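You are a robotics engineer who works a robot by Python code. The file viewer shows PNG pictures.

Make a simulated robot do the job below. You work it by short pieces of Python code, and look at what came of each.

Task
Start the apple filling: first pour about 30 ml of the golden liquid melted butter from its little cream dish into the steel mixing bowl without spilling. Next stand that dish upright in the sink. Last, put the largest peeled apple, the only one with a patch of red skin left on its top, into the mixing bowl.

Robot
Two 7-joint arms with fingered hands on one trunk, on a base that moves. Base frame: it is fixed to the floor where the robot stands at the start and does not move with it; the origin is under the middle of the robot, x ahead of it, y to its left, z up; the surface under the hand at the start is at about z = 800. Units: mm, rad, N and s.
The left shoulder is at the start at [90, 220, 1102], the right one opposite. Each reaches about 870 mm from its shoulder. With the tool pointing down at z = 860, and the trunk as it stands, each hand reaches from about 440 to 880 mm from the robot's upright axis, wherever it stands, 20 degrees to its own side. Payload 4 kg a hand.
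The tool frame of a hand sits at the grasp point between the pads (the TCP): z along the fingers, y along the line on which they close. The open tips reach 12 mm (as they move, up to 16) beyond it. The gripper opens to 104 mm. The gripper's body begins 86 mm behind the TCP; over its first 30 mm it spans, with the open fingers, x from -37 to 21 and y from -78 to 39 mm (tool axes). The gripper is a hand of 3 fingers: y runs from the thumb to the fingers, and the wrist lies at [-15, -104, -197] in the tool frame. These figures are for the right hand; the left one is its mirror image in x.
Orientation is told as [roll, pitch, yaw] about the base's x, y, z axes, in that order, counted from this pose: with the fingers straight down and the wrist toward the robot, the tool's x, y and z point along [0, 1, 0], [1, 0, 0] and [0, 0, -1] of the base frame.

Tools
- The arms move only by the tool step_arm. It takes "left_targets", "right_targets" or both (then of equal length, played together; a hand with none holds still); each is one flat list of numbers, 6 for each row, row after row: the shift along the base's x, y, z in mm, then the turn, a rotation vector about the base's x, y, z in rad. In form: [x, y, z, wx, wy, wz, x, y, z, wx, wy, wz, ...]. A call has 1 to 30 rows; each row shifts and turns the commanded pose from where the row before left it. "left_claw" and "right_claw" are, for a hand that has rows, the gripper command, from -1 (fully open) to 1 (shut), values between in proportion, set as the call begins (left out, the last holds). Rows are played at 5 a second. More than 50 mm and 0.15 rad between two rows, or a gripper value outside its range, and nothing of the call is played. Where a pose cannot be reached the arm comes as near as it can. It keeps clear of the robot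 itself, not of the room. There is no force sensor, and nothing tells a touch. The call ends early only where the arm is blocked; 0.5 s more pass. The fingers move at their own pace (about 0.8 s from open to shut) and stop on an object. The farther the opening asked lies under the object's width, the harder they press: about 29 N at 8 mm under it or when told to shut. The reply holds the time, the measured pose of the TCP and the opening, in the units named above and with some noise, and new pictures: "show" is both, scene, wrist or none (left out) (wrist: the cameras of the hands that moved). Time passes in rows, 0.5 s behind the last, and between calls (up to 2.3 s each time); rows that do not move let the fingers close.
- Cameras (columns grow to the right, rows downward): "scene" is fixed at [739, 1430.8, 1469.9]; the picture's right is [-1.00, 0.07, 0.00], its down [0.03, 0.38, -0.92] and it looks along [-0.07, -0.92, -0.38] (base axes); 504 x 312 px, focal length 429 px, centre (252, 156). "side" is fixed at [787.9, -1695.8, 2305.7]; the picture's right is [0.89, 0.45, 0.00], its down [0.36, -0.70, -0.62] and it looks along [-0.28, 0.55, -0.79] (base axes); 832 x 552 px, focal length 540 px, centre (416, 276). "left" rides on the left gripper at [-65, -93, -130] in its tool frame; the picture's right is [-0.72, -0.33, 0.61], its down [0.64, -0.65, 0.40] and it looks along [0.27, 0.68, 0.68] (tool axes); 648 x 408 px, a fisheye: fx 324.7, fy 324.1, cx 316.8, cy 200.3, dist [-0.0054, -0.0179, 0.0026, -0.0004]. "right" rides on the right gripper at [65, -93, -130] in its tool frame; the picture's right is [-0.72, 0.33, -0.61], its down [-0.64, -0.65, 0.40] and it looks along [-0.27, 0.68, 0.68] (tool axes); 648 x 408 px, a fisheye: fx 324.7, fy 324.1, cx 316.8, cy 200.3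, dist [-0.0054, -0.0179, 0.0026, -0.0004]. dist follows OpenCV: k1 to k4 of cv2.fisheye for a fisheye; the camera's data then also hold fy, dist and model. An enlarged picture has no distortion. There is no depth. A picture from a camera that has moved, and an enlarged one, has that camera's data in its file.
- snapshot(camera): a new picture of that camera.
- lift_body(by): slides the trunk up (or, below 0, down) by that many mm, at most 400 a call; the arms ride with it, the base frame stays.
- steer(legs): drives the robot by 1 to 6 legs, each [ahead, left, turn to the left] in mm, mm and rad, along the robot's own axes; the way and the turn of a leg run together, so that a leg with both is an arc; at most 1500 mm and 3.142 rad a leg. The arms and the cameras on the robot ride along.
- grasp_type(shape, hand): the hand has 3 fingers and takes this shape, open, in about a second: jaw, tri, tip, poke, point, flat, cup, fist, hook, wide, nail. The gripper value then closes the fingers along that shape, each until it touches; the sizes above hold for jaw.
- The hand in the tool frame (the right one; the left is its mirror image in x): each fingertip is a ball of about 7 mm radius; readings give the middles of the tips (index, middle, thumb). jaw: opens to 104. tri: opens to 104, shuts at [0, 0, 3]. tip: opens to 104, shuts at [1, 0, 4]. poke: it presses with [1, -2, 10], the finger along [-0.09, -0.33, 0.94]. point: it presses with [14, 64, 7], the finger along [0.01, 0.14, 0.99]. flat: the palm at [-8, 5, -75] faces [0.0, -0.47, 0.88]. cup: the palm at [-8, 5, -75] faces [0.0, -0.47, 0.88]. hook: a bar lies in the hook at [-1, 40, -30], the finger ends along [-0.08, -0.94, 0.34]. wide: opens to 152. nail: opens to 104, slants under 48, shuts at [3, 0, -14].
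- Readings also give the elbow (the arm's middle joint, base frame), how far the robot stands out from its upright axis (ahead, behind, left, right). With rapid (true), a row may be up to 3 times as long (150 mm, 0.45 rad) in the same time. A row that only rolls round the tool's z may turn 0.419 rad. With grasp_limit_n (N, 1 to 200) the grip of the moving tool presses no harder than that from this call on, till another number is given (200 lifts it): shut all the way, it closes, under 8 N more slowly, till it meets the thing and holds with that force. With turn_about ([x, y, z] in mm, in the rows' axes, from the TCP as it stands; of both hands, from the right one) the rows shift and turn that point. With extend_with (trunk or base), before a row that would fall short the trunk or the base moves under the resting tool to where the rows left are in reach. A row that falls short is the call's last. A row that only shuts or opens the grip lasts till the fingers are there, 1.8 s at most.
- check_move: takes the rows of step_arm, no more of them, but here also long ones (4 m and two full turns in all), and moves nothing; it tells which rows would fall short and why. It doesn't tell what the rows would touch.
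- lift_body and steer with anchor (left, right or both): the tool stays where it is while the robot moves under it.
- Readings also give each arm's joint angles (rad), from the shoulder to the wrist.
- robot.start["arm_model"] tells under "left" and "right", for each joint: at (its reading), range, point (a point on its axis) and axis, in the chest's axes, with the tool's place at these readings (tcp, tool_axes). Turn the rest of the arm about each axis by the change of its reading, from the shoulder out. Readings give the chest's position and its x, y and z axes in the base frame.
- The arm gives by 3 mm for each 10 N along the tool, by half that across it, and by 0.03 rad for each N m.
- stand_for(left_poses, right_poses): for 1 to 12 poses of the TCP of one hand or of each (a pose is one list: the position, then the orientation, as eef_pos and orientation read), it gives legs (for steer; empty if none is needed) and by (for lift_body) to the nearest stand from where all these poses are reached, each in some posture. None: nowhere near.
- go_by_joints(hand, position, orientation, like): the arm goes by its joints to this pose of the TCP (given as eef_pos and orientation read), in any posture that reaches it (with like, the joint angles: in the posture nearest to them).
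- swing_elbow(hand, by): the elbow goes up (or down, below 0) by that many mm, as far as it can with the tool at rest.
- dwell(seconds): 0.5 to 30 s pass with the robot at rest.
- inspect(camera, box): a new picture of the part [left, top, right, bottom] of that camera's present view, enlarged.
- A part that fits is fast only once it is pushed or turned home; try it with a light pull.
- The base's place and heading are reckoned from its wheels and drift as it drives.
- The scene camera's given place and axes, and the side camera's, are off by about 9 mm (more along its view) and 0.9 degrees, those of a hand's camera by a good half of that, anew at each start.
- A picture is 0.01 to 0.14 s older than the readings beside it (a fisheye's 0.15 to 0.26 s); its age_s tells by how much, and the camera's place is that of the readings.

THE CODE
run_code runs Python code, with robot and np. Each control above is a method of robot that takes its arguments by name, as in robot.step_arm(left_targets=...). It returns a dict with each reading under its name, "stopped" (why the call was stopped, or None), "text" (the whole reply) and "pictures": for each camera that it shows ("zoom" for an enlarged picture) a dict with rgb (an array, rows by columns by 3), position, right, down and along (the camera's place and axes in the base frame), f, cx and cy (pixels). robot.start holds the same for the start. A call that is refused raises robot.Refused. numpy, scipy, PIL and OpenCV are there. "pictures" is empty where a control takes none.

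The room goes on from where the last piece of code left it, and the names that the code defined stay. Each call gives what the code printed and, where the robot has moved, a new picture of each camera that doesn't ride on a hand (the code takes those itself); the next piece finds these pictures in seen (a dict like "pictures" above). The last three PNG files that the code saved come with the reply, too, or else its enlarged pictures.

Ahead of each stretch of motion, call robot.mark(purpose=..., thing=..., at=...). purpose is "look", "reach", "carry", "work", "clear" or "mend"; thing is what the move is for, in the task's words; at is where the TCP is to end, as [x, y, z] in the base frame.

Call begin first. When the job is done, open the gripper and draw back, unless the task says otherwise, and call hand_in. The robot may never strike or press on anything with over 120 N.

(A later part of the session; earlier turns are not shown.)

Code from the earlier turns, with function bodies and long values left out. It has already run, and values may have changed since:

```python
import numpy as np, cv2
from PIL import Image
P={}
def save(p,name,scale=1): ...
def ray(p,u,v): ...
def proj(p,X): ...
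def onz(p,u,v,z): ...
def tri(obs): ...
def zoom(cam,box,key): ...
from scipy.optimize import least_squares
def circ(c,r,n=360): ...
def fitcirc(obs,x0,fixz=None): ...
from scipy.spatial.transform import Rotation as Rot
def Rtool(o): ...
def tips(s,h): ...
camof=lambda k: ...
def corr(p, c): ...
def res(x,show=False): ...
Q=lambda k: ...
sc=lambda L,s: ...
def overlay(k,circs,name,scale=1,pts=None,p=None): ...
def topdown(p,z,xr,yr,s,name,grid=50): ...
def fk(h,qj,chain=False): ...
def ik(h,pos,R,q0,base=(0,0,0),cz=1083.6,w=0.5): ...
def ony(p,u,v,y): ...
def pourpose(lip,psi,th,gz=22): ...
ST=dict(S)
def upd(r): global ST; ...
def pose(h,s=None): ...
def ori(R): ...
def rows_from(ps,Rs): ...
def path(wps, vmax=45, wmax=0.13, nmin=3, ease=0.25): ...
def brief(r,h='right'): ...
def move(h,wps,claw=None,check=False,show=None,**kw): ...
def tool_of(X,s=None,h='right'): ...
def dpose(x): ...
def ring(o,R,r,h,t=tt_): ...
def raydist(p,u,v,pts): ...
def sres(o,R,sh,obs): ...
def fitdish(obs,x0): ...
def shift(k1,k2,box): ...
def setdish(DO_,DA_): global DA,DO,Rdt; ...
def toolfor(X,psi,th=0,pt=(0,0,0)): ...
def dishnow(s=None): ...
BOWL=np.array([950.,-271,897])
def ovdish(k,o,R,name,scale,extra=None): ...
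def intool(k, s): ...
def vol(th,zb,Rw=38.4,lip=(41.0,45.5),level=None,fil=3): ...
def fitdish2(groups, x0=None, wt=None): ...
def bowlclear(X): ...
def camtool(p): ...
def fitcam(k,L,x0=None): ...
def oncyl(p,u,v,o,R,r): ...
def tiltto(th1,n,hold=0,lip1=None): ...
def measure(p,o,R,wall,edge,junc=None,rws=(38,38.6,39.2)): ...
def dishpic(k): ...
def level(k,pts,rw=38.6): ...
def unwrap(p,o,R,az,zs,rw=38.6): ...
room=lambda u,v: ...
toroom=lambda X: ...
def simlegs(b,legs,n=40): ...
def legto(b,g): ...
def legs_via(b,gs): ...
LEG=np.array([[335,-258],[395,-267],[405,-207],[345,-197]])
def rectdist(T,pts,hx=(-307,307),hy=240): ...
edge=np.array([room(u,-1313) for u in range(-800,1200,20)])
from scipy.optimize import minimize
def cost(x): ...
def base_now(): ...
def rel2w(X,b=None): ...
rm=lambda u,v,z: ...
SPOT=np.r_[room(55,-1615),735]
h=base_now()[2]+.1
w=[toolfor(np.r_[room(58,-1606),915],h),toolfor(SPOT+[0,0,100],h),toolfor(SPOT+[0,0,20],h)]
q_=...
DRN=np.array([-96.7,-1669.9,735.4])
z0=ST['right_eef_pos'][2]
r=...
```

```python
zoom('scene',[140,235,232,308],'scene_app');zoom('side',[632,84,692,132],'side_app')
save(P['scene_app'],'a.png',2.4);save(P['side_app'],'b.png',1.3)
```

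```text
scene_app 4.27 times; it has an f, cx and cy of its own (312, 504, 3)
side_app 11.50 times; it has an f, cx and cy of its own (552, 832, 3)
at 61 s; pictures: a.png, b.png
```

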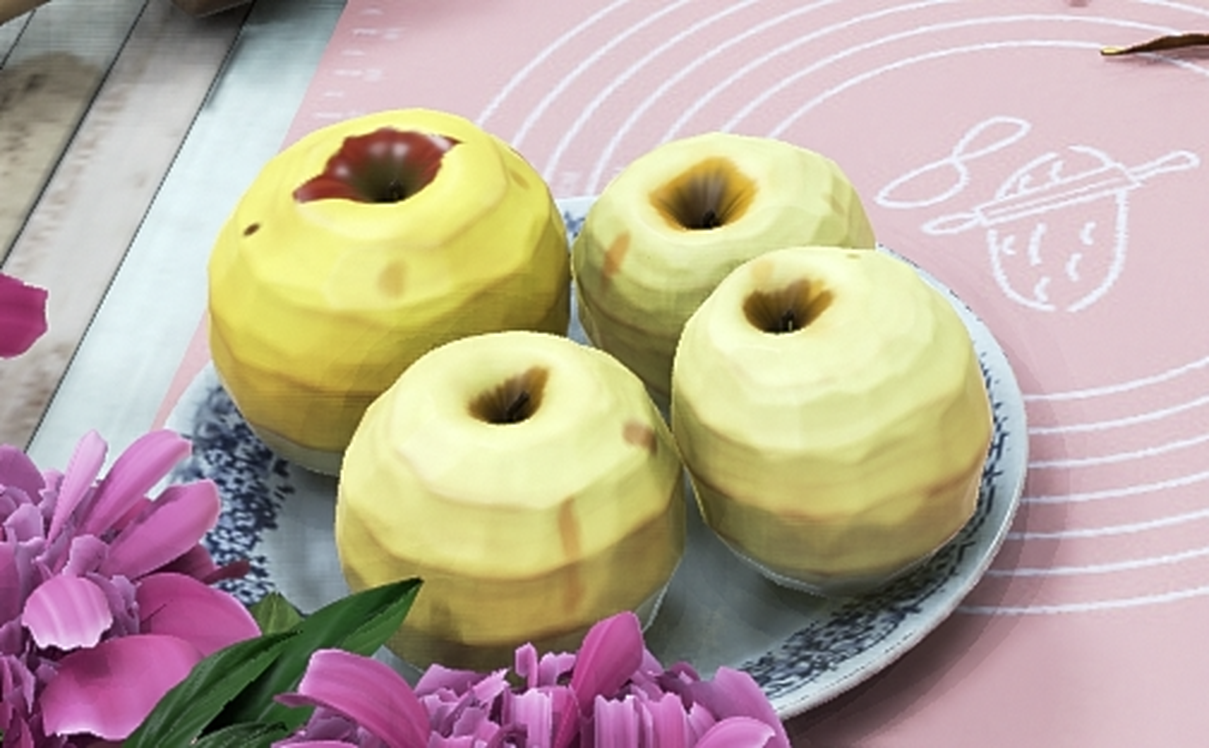

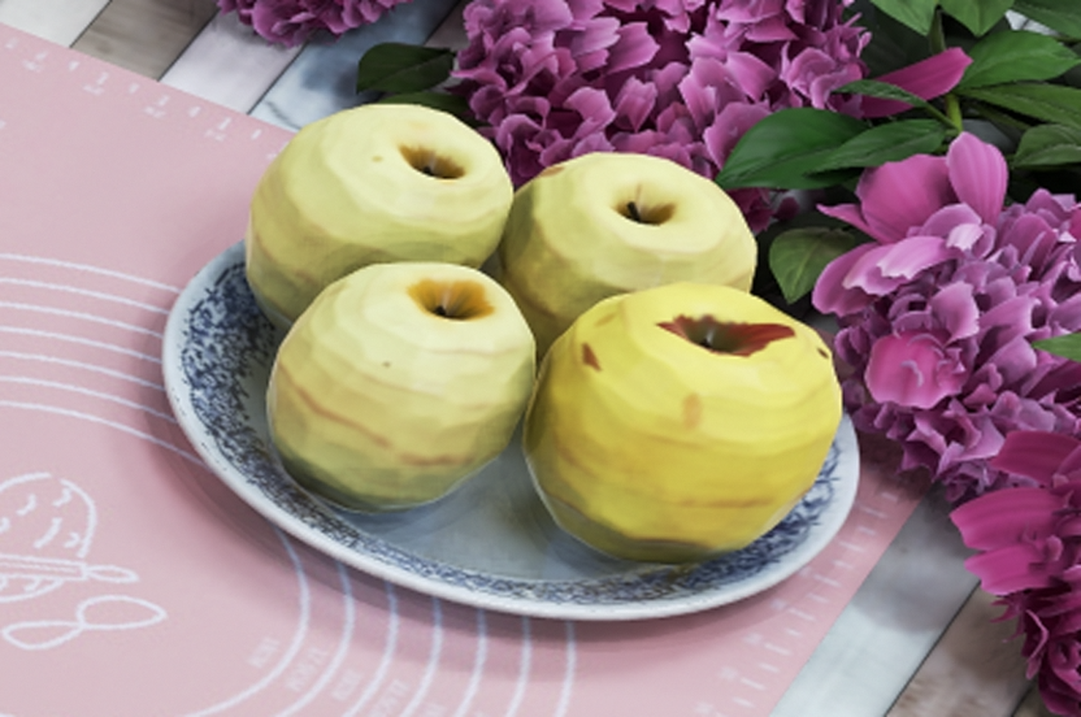

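```python
qa,qb=Q('scene_app'),Q('side_app')
def fitsph(obs,x0):
    def f(x): return [np.linalg.norm(np.cross(x[:3]-p['position'],ray(p,u,v)))-x[3] for p,pts in obs for u,v in pts]
    s=least_squares(f,x0);return s.x.round(1),s.fun.round(1)
A={}
A['big']=fitsph([(qa,sc([(390,108),(300,137),(235,195),(208,290),(222,385),(270,445),(330,475),(480,125),(545,185),(570,270),(568,325)],2.4)),(qb,sc([(690,282),(600,303),(545,360),(524,440),(555,520),(640,561),(740,548),(810,490),(842,400),(820,335),(760,297)],1.3))],[850,560,850,44])
A['s1']=fitsph([(qa,sc([(730,132),(640,155),(590,205),(572,270),(590,340),(660,410),(820,155),(870,225)],2.4)),(qb,sc([(400,262),(320,290),(268,395),(290,470),(370,512),(460,487),(520,420),(537,350),(495,280)],1.3))],[850,560,850,44])
A['s2']=fitsph([(qa,sc([(520,331),(430,352),(365,410),(336,520),(355,595),(620,358),(675,440),(686,530),(655,610)],2.4)),(qb,sc([(620,152),(545,170),(505,230),(710,175),(755,240)],1.3))],[850,560,850,44])
A['s3']=fitsph([(qa,sc([(830,247),(730,272),(672,380),(700,515),(830,597),(940,548),(990,440),(965,320),(910,262)],2.4)),(qb,sc([(400,103),(310,122),(255,190),(246,270),(470,125),(513,190)],1.3))],[850,560,850,44])
for k,v in A.items():print(k,v)
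print('dark spot',tri([(qa,251/2.4,230/2.4),(qb,823/1.3,352/1.3)]),'patch tips',tri([(qa,294/2.4,195/2.4),(qb,795/1.3,331/1.3)]),tri([(qa,462/2.4,141/2.4),(qb,657/1.3,324/1.3)]))
print('plate',fitcirc([(qb,sc([(163,350),(200,270),(230,490),(400,590),(600,621),(780,585),(858,480)],1.3)),(qa,sc([(1028,440),(980,310),(990,565),(850,690),(585,196),(190,390)],2.4))],[800,600,820,105]))
topdown(qb,850,(650,1000),(430,780),2,'a.png');topdown(qa,850,(650,1000),(430,780),2,'b.png')
```

```text
big (array([856. , 587.3, 848.1,  41.3]), array([ 0.4,  0. ,  0.8, -0.3,  0.8,  1. ,  1. ,  1.1,  1. ,  0.2,  0.6,
       -2.3,  0.5,  0.5, -0.1, -0.8, -2.1, -0.8, -0.1,  1.1,  0.3, -2.7]))
s1 (array([779.2, 578.5, 841. ,  35.4]), array([-2.1, -0.7,  0.5,  0.3, -1.2, -1.8,  0. ,  0.5, -1. ,  0.6, -0. ,
        0.7,  0.9, -0.1,  0.1,  2. ,  1.4]))
s2 (array([824.3, 657.5, 841.2,  37.8]), array([-0.6, -0.1,  0.3, -0.6, -0.8,  0.9,  0.2,  0.9,  1.1, -0.7,  1.2,
       -3.2,  0.1,  1.2]))
s3 (array([755.1, 641.1, 847.8,  36.8]), array([-0.2,  1.6, -1.4, -2.3,  1.7,  1.4,  0. , -0. ,  1. , -1.5, -0.2,
       -1.1, -1. ,  0.1,  1.7]))
dark spot (array([884.2, 598.1, 874.9]), array([0.1, 0.1])) patch tips (array([874.6, 594.4, 881.2]), array([0.2, 0.2])) (array([838.4, 577.7, 882. ]), array([0.5, 0.5]))
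plate (array([810.1, 614.6, 819.8, 100.7]), array([-1.6, -0.4, -0.6,  1. , -0.6,  0.4,  0. , -0.3,  1.2,  0.3,  0.8,
        0.6, -0.9]))
at 61 s; pictures: a.png, b.png
```

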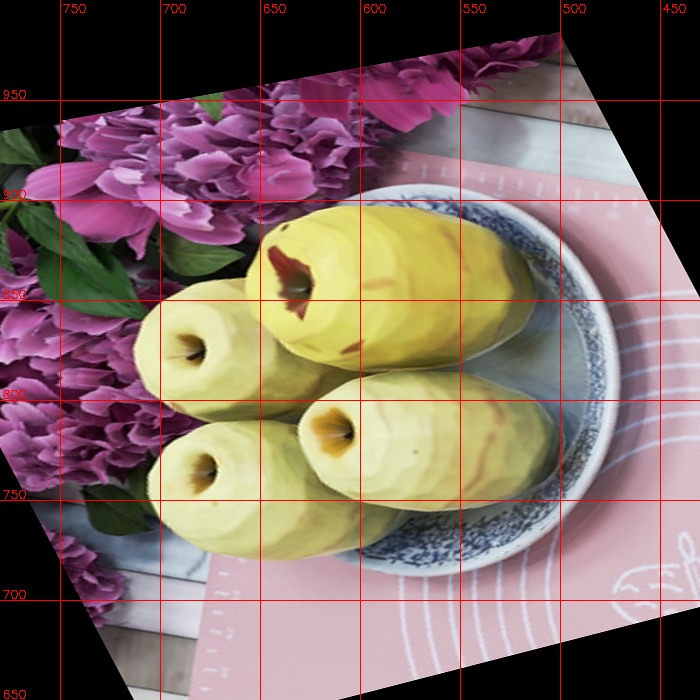

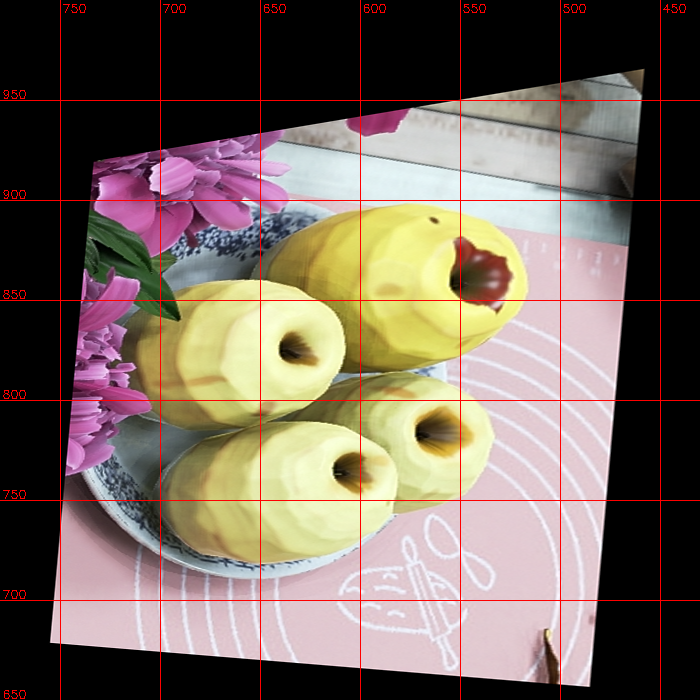

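```python
print('petals',tri([(qa,190/2.4,440/2.4),(qb,812/1.3,298/1.3)]),tri([(qa,215/2.4,490/2.4),(qb,820/1.3,207/1.3)]),tri([(qa,190/2.4,440/2.4),(qb,820/1.3,207/1.3)]),tri([(qa,95/2.4,432/2.4),(qb,910/1.3,345/1.3)]))
APP=np.array([856,587.3,848.]);PA=np.radians(55)
tedge=np.array([[288,-296]])+np.linspace(0,1,60)[:,None]*np.array([[289,1700]])
def sdist_table(b,pts):
    W=np.array([rel2w(np.r_[p,0],b)[:2] for p in pts]);n=np.array([1700,-289])/np.hypot(1700,289);return -((W-[288,-296])@n)
out=[]
qs_=np.array([1.2,.8,-.6,1.,.8,-1.2,.8])
for cz in (1204,1130):
  for hd in (0,.2,.4,.6):
    for bx in (170,210,250,290):
      for by in (240,300,360,420):
        b=np.array([bx,by,hd])
        q1,e1,m1=ik('right',APP,Rtool([0,0,PA]),qs_,b,cz)
        if e1>1 or q1[3]<.5:continue
        q2,e2,m2=ik('right',[950,-271,845],Rtool([0,0,-.6]),qs_,b,cz)
        if e2>1 or q2[3]<.5:continue
        out.append((cz,hd,bx,by,float(q1[3].round(2)),float(m1.round(2)),float(q2[3].round(2)),float(m2.round(2)),int(sdist_table(b,[(145,-120),(145,120),(110,-175)]).min()),int(sdist_table(b,[(50,-125),(50,125)]).min()),int(rectdist([b],LEG)[0])))
for o_ in out:print(o_)
print(robot.stand_for(right_poses=[list(map(float,APP))+[0,0,float(PA)],[950,-271,845,0,0,-.6]])['text'])
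```

```text
petals (array([884.7, 651.9, 858.6]), array([7.4, 7.4])) (array([876.1, 681.5, 868.6]), array([6.2, 6.2])) (array([878.8, 672.7, 874.6]), array([9.2, 9.2])) (array([910.6, 644.2, 856.6]), array([3.1, 3.1]))
(1204, 0, 290, 300, 0.7, 0.17, 0.98, 0.95, -65, 27, 257)
(1204, 0, 290, 360, 1.05, 0.41, 0.67, 0.63, -55, 37, 317)
(1204, 0.2, 210, 300, 0.51, 0.33, 0.54, 0.5, -1, 85, 273)
(1204, 0.2, 250, 300, 0.87, 0.45, 0.9, 0.87, -41, 45, 265)
(1204, 0.2, 290, 240, 0.71, 0.28, 1.33, 1.11, -90, -3, 199)
(1204, 0.2, 290, 300, 1.09, 0.52, 1.14, 1.1, -80, 6, 258)
(1204, 0.2, 290, 360, 1.33, 0.71, 0.86, 0.82, -70, 16, 316)
(1204, 0.4, 210, 240, 0.62, 0.49, 1.01, 0.98, -20, 57, 215)
(1204, 0.4, 210, 300, 1.01, 0.73, 0.72, 0.69, -10, 67, 270)
(1204, 0.4, 250, 240, 0.91, 0.58, 1.23, 1.02, -59, 17, 199)
(1204, 0.4, 250, 300, 1.21, 0.78, 1.0, 0.96, -49, 27, 254)
(1204, 0.4, 250, 360, 1.42, 0.95, 0.64, 0.6, -39, 37, 310)
(1204, 0.4, 290, 240, 1.1, 0.62, 1.42, 0.83, -99, -21, 183)
(1204, 0.4, 290, 300, 1.37, 0.81, 1.21, 0.87, -88, -11, 239)
(1204, 0.4, 290, 360, 1.57, 0.95, 0.91, 0.88, -78, -1, 294)
(1204, 0.6, 170, 240, 0.82, 0.78, 0.79, 0.75, 5, 83, 219)
(1204, 0.6, 210, 240, 1.06, 0.87, 1.06, 0.88, -33, 43, 196)
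(1204, 0.6, 210, 300, 1.3, 1.05, 0.75, 0.71, -23, 53, 246)
(1204, 0.6, 250, 240, 1.23, 0.9, 1.28, 0.74, -73, 4, 174)
(1204, 0.6, 250, 300, 1.46, 1.02, 1.0, 0.77, -63, 14, 223)
(1204, 0.6, 250, 360, 1.63, 0.88, 0.61, 0.57, -53, 24, 273)
(1204, 0.6, 290, 240, 1.38, 0.92, 1.44, 0.65, -112, -34, 151)
(1204, 0.6, 290, 300, 1.59, 0.92, 1.22, 0.71, -102, -24, 201)
(1204, 0.6, 290, 360, 1.76, 0.75, 0.89, 0.7, -92, -14, 250)
(1130, 0, 250, 300, 0.52, 0.14, 0.84, 0.81, -25, 67, 257)
(1130, 0, 290, 300, 0.87, 0.26, 1.11, 0.97, -65, 27, 257)
(1130, 0, 290, 360, 1.17, 0.47, 0.84, 0.81, -55, 37, 317)
(1130, 0.2, 210, 300, 0.74, 0.44, 0.75, 0.71, -1, 85, 273)
(1130, 0.2, 250, 240, 0.59, 0.27, 1.24, 0.98, -51, 35, 207)
(1130, 0.2, 250, 300, 1.01, 0.52, 1.03, 1.0, -41, 45, 265)
(1130, 0.2, 250, 360, 1.27, 0.71, 0.72, 0.69, -31, 55, 324)
(1130, 0.2, 290, 240, 0.89, 0.36, 1.43, 1.05, -90, -3, 199)
(1130, 0.2, 290, 300, 1.21, 0.57, 1.24, 1.1, -80, 6, 258)
(1130, 0.2, 290, 360, 1.44, 0.75, 0.99, 0.96, -70, 16, 316)
(1130, 0.2, 290, 420, 1.62, 0.88, 0.59, 0.55, -60, 26, 375)
(1130, 0.4, 210, 240, 0.81, 0.59, 1.13, 1.05, -20, 57, 215)
(1130, 0.4, 210, 300, 1.13, 0.8, 0.88, 0.84, -10, 67, 270)
(1130, 0.4, 250, 240, 1.05, 0.65, 1.35, 0.79, -59, 17, 199)
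(1130, 0.4, 250, 300, 1.32, 0.84, 1.13, 0.85, -49, 27, 254)
(1130, 0.4, 250, 360, 1.52, 0.9, 0.8, 0.77, -39, 37, 310)
(1130, 0.4, 290, 240, 1.22, 0.68, 1.52, 0.66, -99, -21, 183)
(1130, 0.4, 290, 300, 1.47, 0.86, 1.33, 0.69, -88, -11, 239)
(1130, 0.4, 290, 360, 1.66, 0.85, 1.04, 0.99, -78, -1, 294)
(1130, 0.4, 290, 420, 1.82, 0.69, 0.63, 0.6, -68, 8, 349)
(1130, 0.6, 170, 240, 0.97, 0.88, 0.92, 0.89, 5, 83, 219)
(1130, 0.6, 170, 300, 1.23, 0.96, 0.55, 0.52, 15, 93, 269)
(1130, 0.6, 210, 240, 1.18, 0.94, 1.19, 0.68, -33, 43, 196)
(1130, 0.6, 210, 300, 1.41, 0.92, 0.89, 0.86, -23, 53, 246)
(1130, 0.6, 250, 240, 1.34, 0.89, 1.38, 0.57, -73, 4, 174)
(1130, 0.6, 250, 300, 1.56, 0.88, 1.15, 0.63, -63, 14, 223)
(1130, 0.6, 250, 360, 1.73, 0.78, 0.79, 0.75, -53, 24, 273)
(1130, 0.6, 290, 240, 1.48, 0.84, 1.54, 0.47, -112, -34, 151)
(1130, 0.6, 290, 300, 1.69, 0.82, 1.32, 0.53, -102, -24, 201)
(1130, 0.6, 290, 360, 1.86, 0.65, 1.02, 0.72, -92, -14, 250)
(1130, 0.6, 290, 420, 2.0, 0.52, 0.54, 0.5, -82, -4, 300)
legs: [[-1200.0, 975.0, 0.0]]
by: -100.0
at 61 s; pictures: scene, side
```

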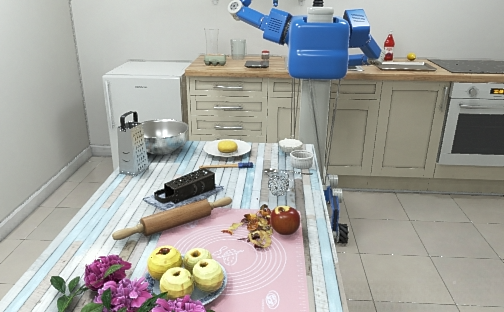

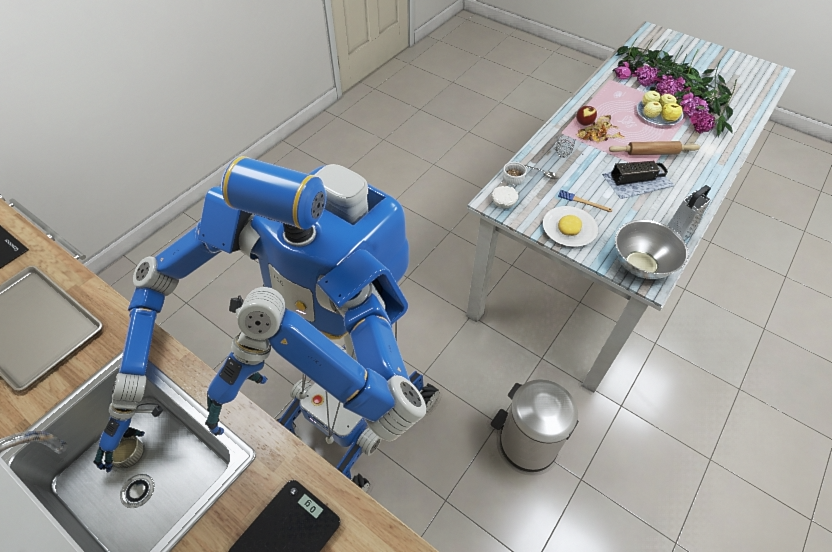

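```python
p,R=pose('right');h=base_now()[2]
w=[(p+[0,0,60],R),(np.r_[room(58,-1606),930],Rtool([-.02,-.03,h+.15])),(rel2w([590,-205,1020]),Rtool([0,0,h+.25]))]
r=move('right',w,vmax=42,ease=.3)
zoom('side',[80,410,180,520],'side_22');save(P['side_22'],'a.png',1.2)
GA=[215,275,.4];b1=base_now()
BIN=circ([830,-735,0],170,24)[:,:2]
def rods(T): return np.array([sdist_table(b,[(50,-125),(50,125),(-200,-130),(-200,130)]).min() if b[1]>-500 else 200 for b in T])
def cost(x):
    legs=legs_via(b1,[[x[0],x[1],x[2]/300],[x[3],x[4],x[5]/300],GA]);T=simlegs(b1,legs,12)
    s=np.r_[0,np.cumsum(np.linalg.norm(np.diff(T[:,:2],axis=0),axis=1))]
    return s[-1]+200*np.abs(np.diff(T[:,2])).sum()+20*(np.maximum(0,105-rectdist(T,LEG)).sum()+np.maximum(0,np.minimum(90,50+.3*s)-rectdist(T,edge)).sum()+np.maximum(0,55-rods(T)).sum())
sols=[]
for x0 in ([-120,-650,-250,-100,100,100],[-140,-600,-480,-120,0,-100],[-150,-500,-100,-100,150,120]):
    s=minimize(cost,x0,method='Nelder-Mead',options=dict(maxfev=700,initial_simplex=np.r_[[x0],x0+50*np.eye(6)]));x=s.x
    gsA=[[x[0],x[1],x[2]/300],[x[3],x[4],x[5]/300],GA];legs=legs_via(b1,gsA);T=simlegs(b1,legs,10);sols.append(gsA)
    print(round(s.fun),np.round(gsA,2).tolist(),legs);print(rectdist(T,LEG).round(),rectdist(T,edge)[:8].round(),rods(T).min().round(),rectdist(T,BIN).min().round())
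```

```text
t 63.4 right [-166.0, -1537.6, 1017.7] [0.002, -0.001, -1.477] gap 101.0 q [0.887, 1.136, -0.719, 1.953, 1.04, -1.253, 0.698] elbow [-388.0, -1185.4, 1156.9] base [125.2, -983.6, -1.721] chest [124.3, -982.8, 1207.1]
side_22 5.02 times; it has an f, cx and cy of its own (552, 832, 3)
1962 [[-137.93, -424.48, -0.29], [-67.51, 97.43, 0.01], [215.0, 275.0, 0.4]] [[-668.6, 83.4, 1.4285], [-3.7, 528.6, 0.3028], [314.7, 117.0, 0.3897]]
[442. 346. 253. 172. 144. 172. 185. 179. 155. 114. 113. 107. 109. 115.
 119. 120. 118. 115. 109. 110. 119. 104. 112. 134. 156. 176. 193. 209.
 224. 236. 246.] [ 52.  90. 132. 182. 235. 293. 353. 414.] 59.0 199.0
1977 [[-184.31, -258.19, -1.12], [-189.22, -31.18, 0.2], [215.0, 275.0, 0.4]] [[-775.7, -199.0, 0.6047], [-113.0, 216.5, 1.3135], [477.2, 174.0, 0.2027]]
[442. 353. 263. 177. 111. 117. 151. 180. 202. 217. 227. 170. 117. 108.
 120. 159. 187. 204. 203. 188. 184. 142. 111. 107. 128. 151. 172. 192.
 211. 229. 246.] [ 52. 115. 178. 240. 301. 362. 421. 478.] 58.0 253.0
1960 [[-148.28, -425.51, -0.3], [-7.98, 164.55, -0.19], [215.0, 275.0, 0.4]] [[-673.3, 70.8, 1.4213], [-7.9, 606.7, 0.1066], [236.6, 88.1, 0.5931]]
[442. 345. 253. 172. 147. 176. 189. 184. 161. 120. 123. 109. 105. 108.
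 110. 112. 113. 113. 112. 111. 119. 104. 112. 137. 161. 182. 201. 217.
 230. 239. 246.] [ 52.  90. 133. 182. 236. 293. 352. 413.] 59.0 205.0
at 63 s; pictures: scene, side, a.png
```

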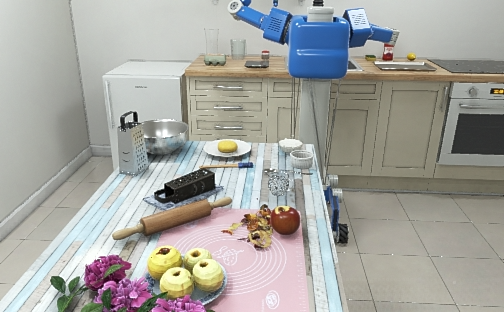

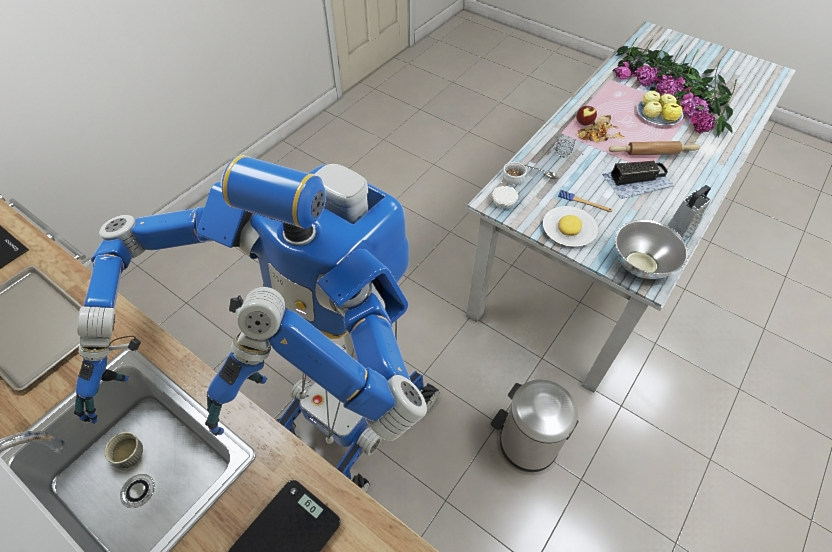

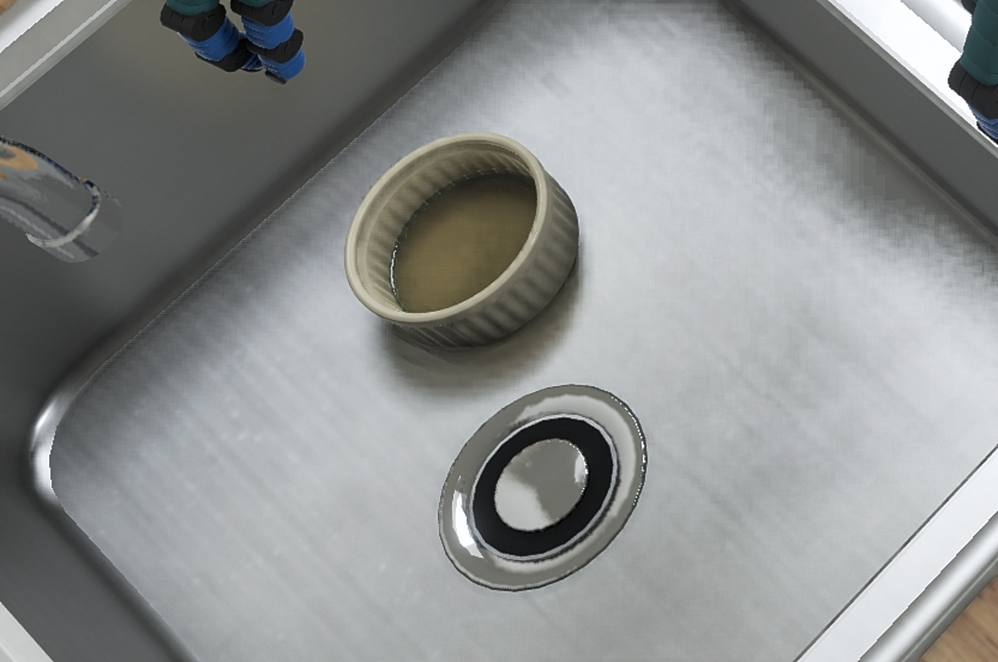

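```python
robot.mark(purpose='reach',thing='largest peeled apple with the patch of red skin',at=[856,587,846])
legs=legs_via(base_now(),sols[0]);r=upd(robot.steer(legs=legs));brief(r)
P['r_23']=robot.snapshot(camera='right')['pictures']['right']
feat=s_feat=np.array([[777.4,-69.8,807.6],[592,197.8,801],[800,11.6,801.5],[1017.7,-16.4,800.7],[982.8,-101.4,800.1],[729.4,124.2,866.2],[768.8,74.5,865.5]])
overlay('r_23',[(BOWL,120.5,(255,0,0)),([856,587,848],41.5,(255,0,0))],'a.png',2,pts=feat)
zoom('scene',[130,60,290,200],'scene_23');overlay('scene_23',[],'b.png',2.2,pts=tips(ST,'right'))
uv=proj(Q('side_0'),ST['right_eef_pos'])[0];zoom('side',[int(uv[0]-50),int(uv[1]-45),int(uv[0]+50),int(uv[1]+30)],'side_23');overlay('side_23',[],'c.png',1.2,pts=tips(ST,'right'))
```

```text
t 72.4 right [837.1, 311.8, 1018.8] [0.001, 0.002, 0.63] gap 101.0 q [0.888, 1.136, -0.719, 1.951, 1.042, -1.253, 0.696] elbow [645.2, -59.0, 1160.3] base [210.4, 277.5, 0.383] chest [212.5, 278.4, 1207.2]
scene_23 2.23 times; it has an f, cx and cy of its own (312, 504, 3)
side_23 7.36 times; it has an f, cx and cy of its own (552, 832, 3)
at 72 s; pictures: scene, side, a.png, b.png, c.png
```

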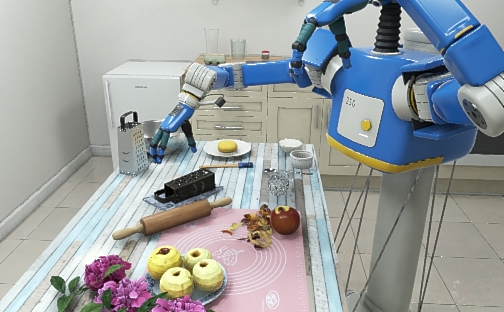

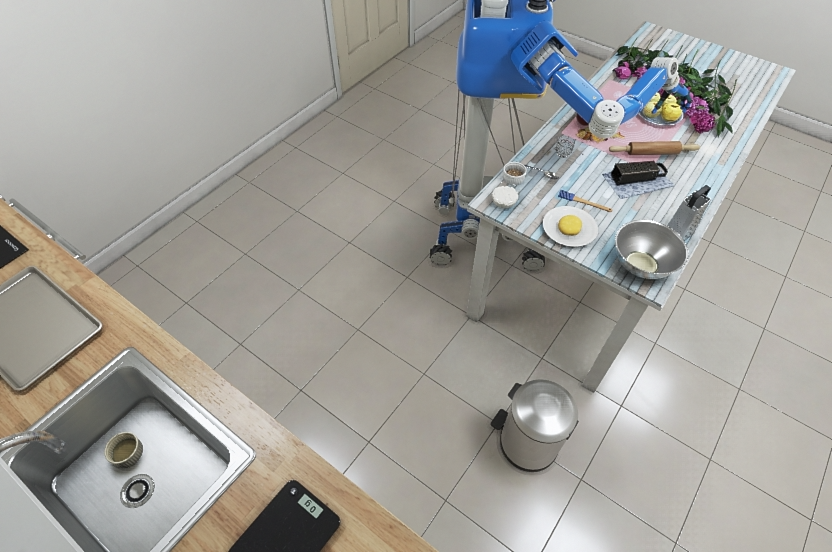

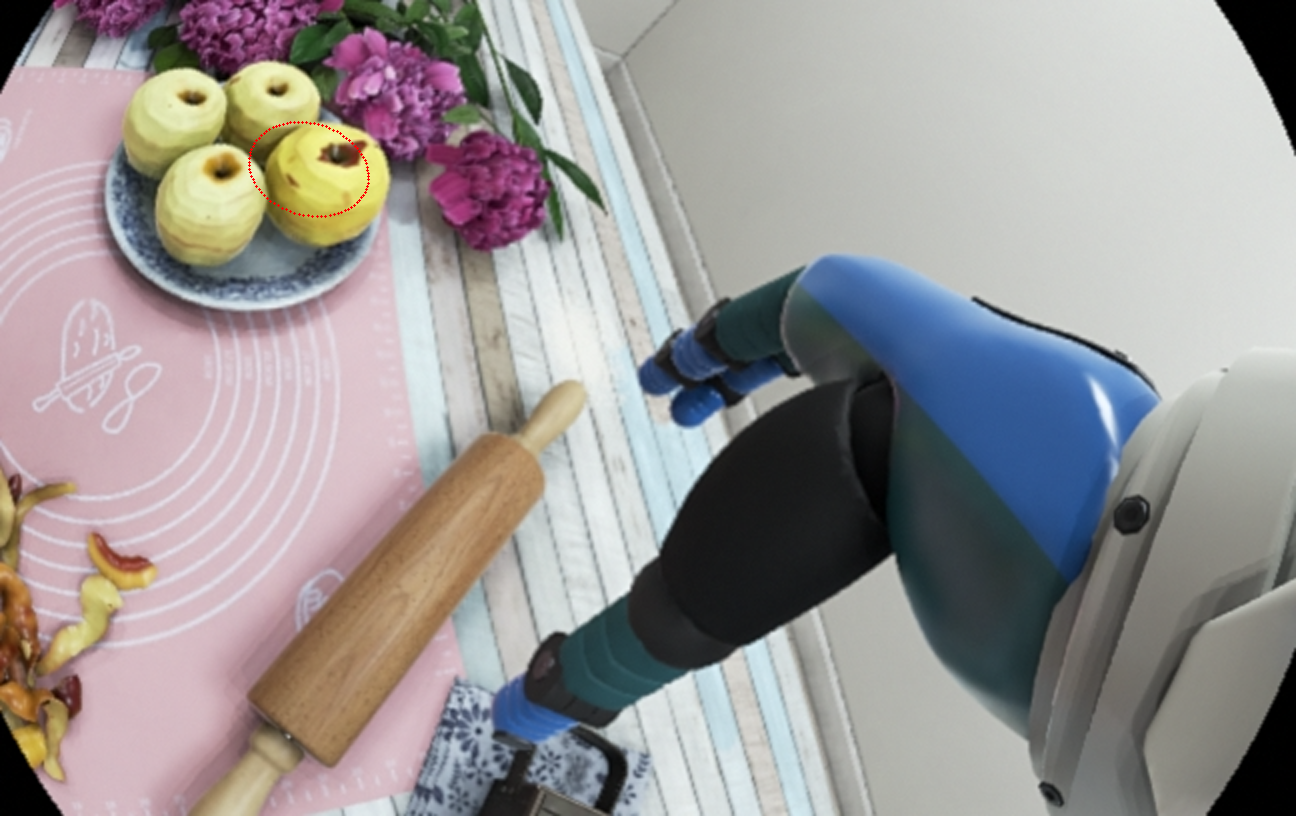

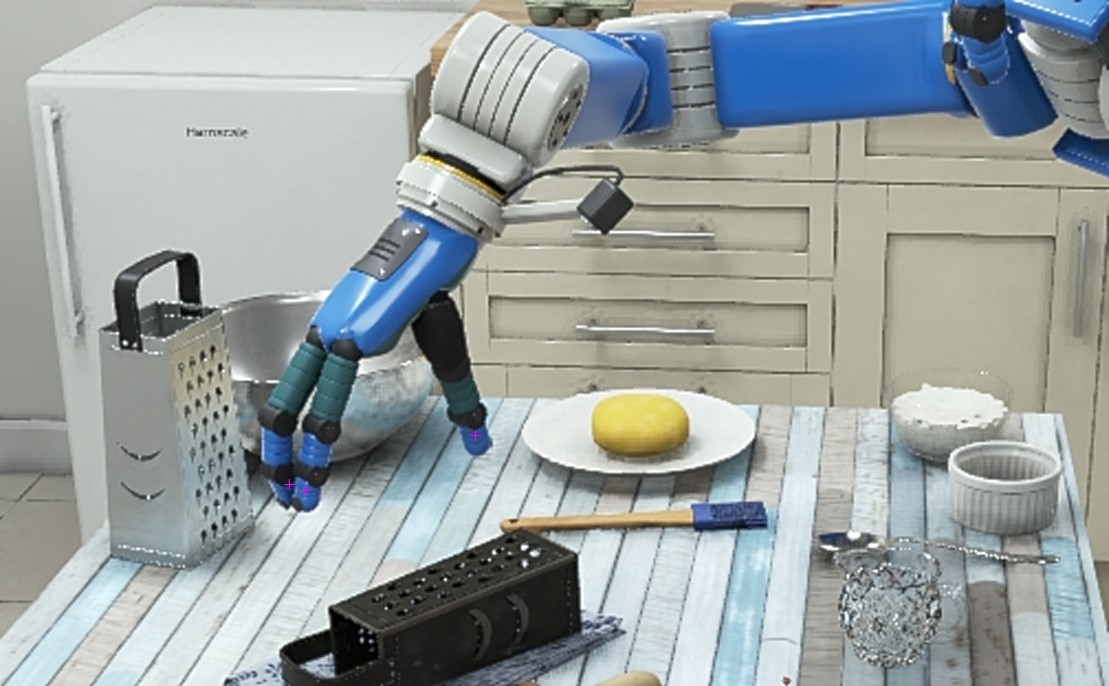

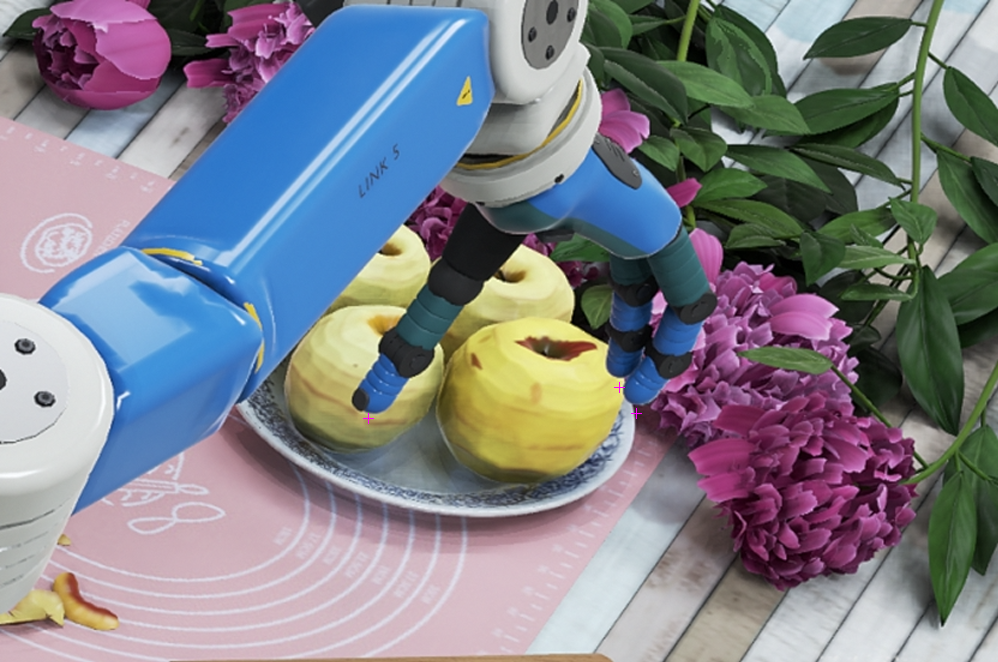

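```python
zoom('right',[45,10,245,160],'r_ap');save(P['r_ap'],'a.png',1.6)
P['l_23']=robot.snapshot(camera='left')['pictures']['left'];overlay('l_23',[(BOWL,120.5,(255,0,0)),([856,587,848],41.5,(255,0,0))],'b.png',2,pts=feat)
zoom('side',[420,225,560,290],'side_wh');overlay('side_wh',[],'c.png',1.2,pts=[rel2w([245,-238,62]),rel2w([-242,-238,62])])
```

```text
r_ap 1.67 times; it has an f, cx and cy of its own (648, 648, 3)
side_wh 5.94 times; it has an f, cx and cy of its own (552, 832, 3)
at 72 s; pictures: a.png, b.png, c.png
```

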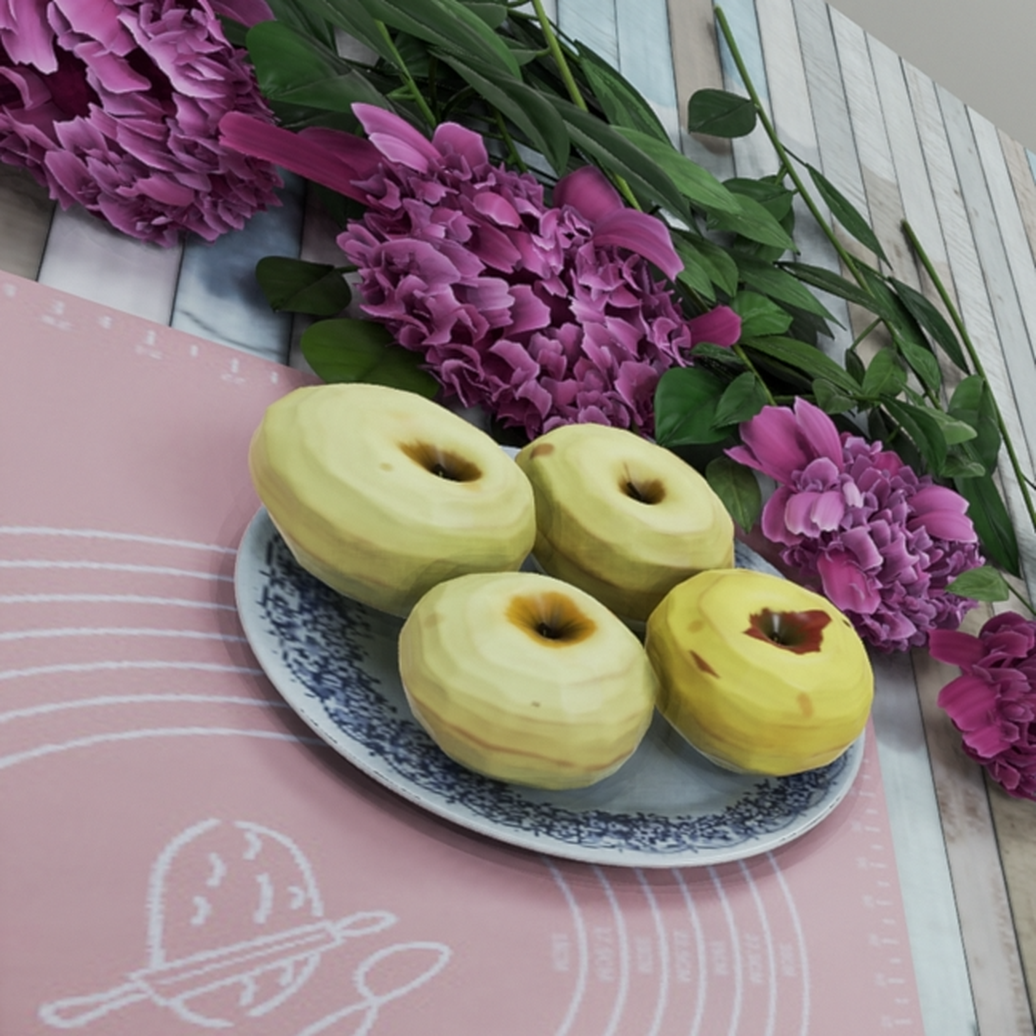

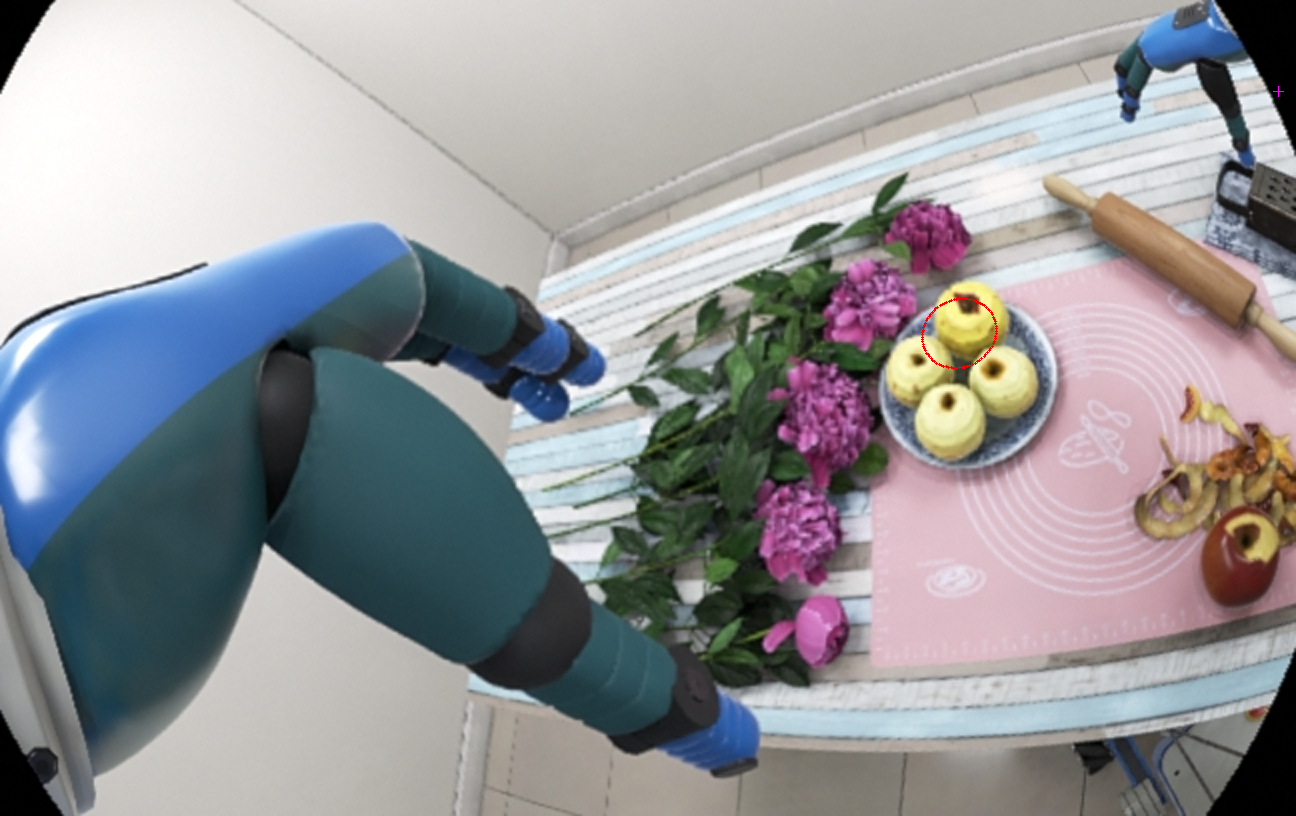

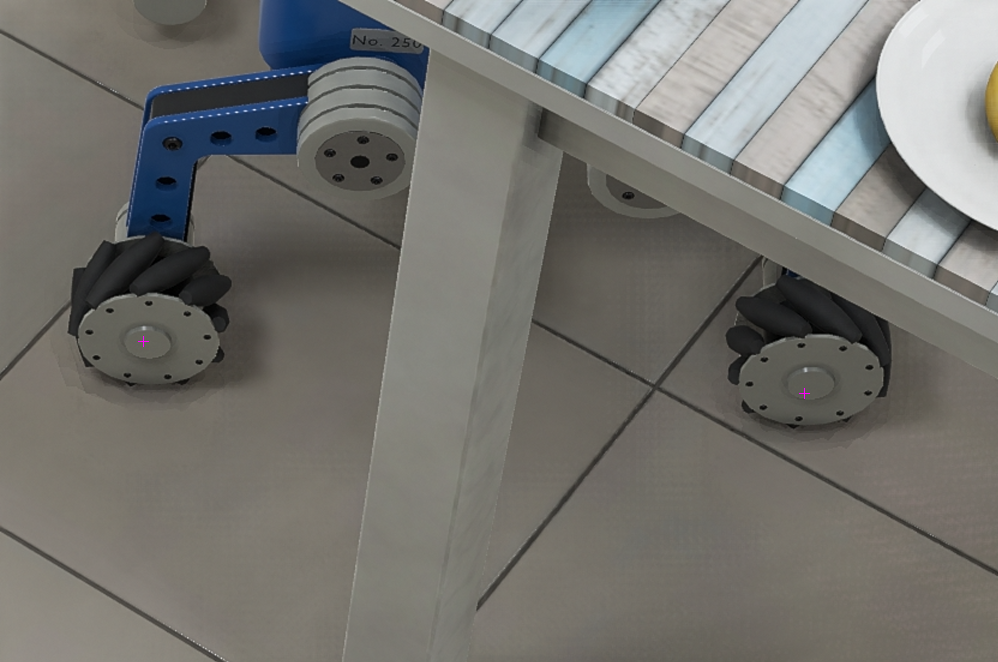

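```python
zoom('left',[405,110,545,250],'l_ap');save(P['l_ap'],'b.png',1.6)
qr=Q('r_ap')
sil={'big':sc([(735,569),(680,584),(645,640),(665,715),(720,765),(780,776),(840,755),(873,690),(855,625),(800,586)],1.6),
's1':sc([(500,572),(430,588),(398,655),(425,735),(490,780),(560,790),(625,765),(657,695),(630,632),(570,585)],1.6),
's3':sc([(340,383),(280,398),(249,455),(275,525),(335,590),(420,397),(500,445),(535,510)],1.6),
's2':sc([(580,423),(530,443),(650,440),(710,485),(734,545)],1.6)}
def w2o(X,x):
    X=np.atleast_2d(np.array(X,float)).copy();c=np.array([210,277]);X[:,:2]=(X[:,:2]-c)@Rot.from_euler('z',x[2]).as_matrix()[:2,:2].T+c+x[:2];return X
def f(x):
    out=[]
    for k,pts in sil.items():
        c=w2o(A[k][0][:3],x)[0];out+=[(np.linalg.norm(np.cross(c-qr['position'],ray(qr,u,v)))-A[k][0][3])/1.5 for u,v in pts]
    for Xo,(u,v) in zip([rel2w([245,-238,62]),rel2w([-242,-238,62])],[(811,384),(146,342)]):
        out+=list((w2o(onz(Q('side_wh'),u/1.2,v/1.2,62),x)[0]-Xo)[:2]/2)
    for Xo,a_,b_ in zip(tips(ST,'right')[[0,2]],[(306,496),(476,441)],[(622,361),(372,396)]):
        X,e=tri([(Q('scene_23'),a_[0]/2.2,a_[1]/2.2),(Q('side_23'),b_[0]/1.2,b_[1]/1.2)]);out+=list((w2o(X,x)[0]-Xo)[:2]/2)
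    return out
s=least_squares(f,[0,0,0],x_scale=[1,1,.002]);XO=s.x;print(XO,s.fun.round(1))
APPo=w2o(APP,XO)[0];BOWLo=w2o(BOWL,XO)[0];print(APPo,BOWLo)
print('hand-cam only',fitsph([(qr,sil['big'])],[860,570,848,41]))
def showgrasp(k,name,scale,psi,c):
    R=Rtool([0,0,psi]);T=np.array([[6,59,3],[-11,59,4],[0,-60,2]])@R.T+c
    overlay(k,[(t,8,(255,0,0)) for t in T]+[(APPo,41.5,(0,0,255))],name,scale)
showgrasp('l_ap','b.png',1.6,PA+XO[2],APPo);showgrasp('r_ap','a.png',1.6,PA+XO[2],APPo)
```

```text
l_ap 3.28 times; it has an f, cx and cy of its own (648, 648, 3)
[ 2.15743331 -3.06352358 -0.02003846] [-0.9 -0.1  0.2 -0.4 -0.2 -1.  -1.   0.   0.9 -1.3 -0.1  0.4 -0.2  1.3
  1.7  1.1  0.3  0.6  0.7  0.8 -0.7 -0.3 -0.4 -1.2 -0.3 -0.4  0.8 -0.5
  0.6  0.9 -0.4  0.2 -0.6  0.7  0.4 -1.  -0.4  0.7 -0.6  0.4 -0.7]
[864.2452573 571.2302029 848.       ] [ 941.02852919 -288.78097096  897.        ]
hand-cam only (array([ 721.4,  307. , 1156.8,    0. ]), array([-0.,  0.,  0.,  0.,  0., -0., -0.,  0.,  0., -0.]))
at 72 s; pictures: b.png, a.png
```

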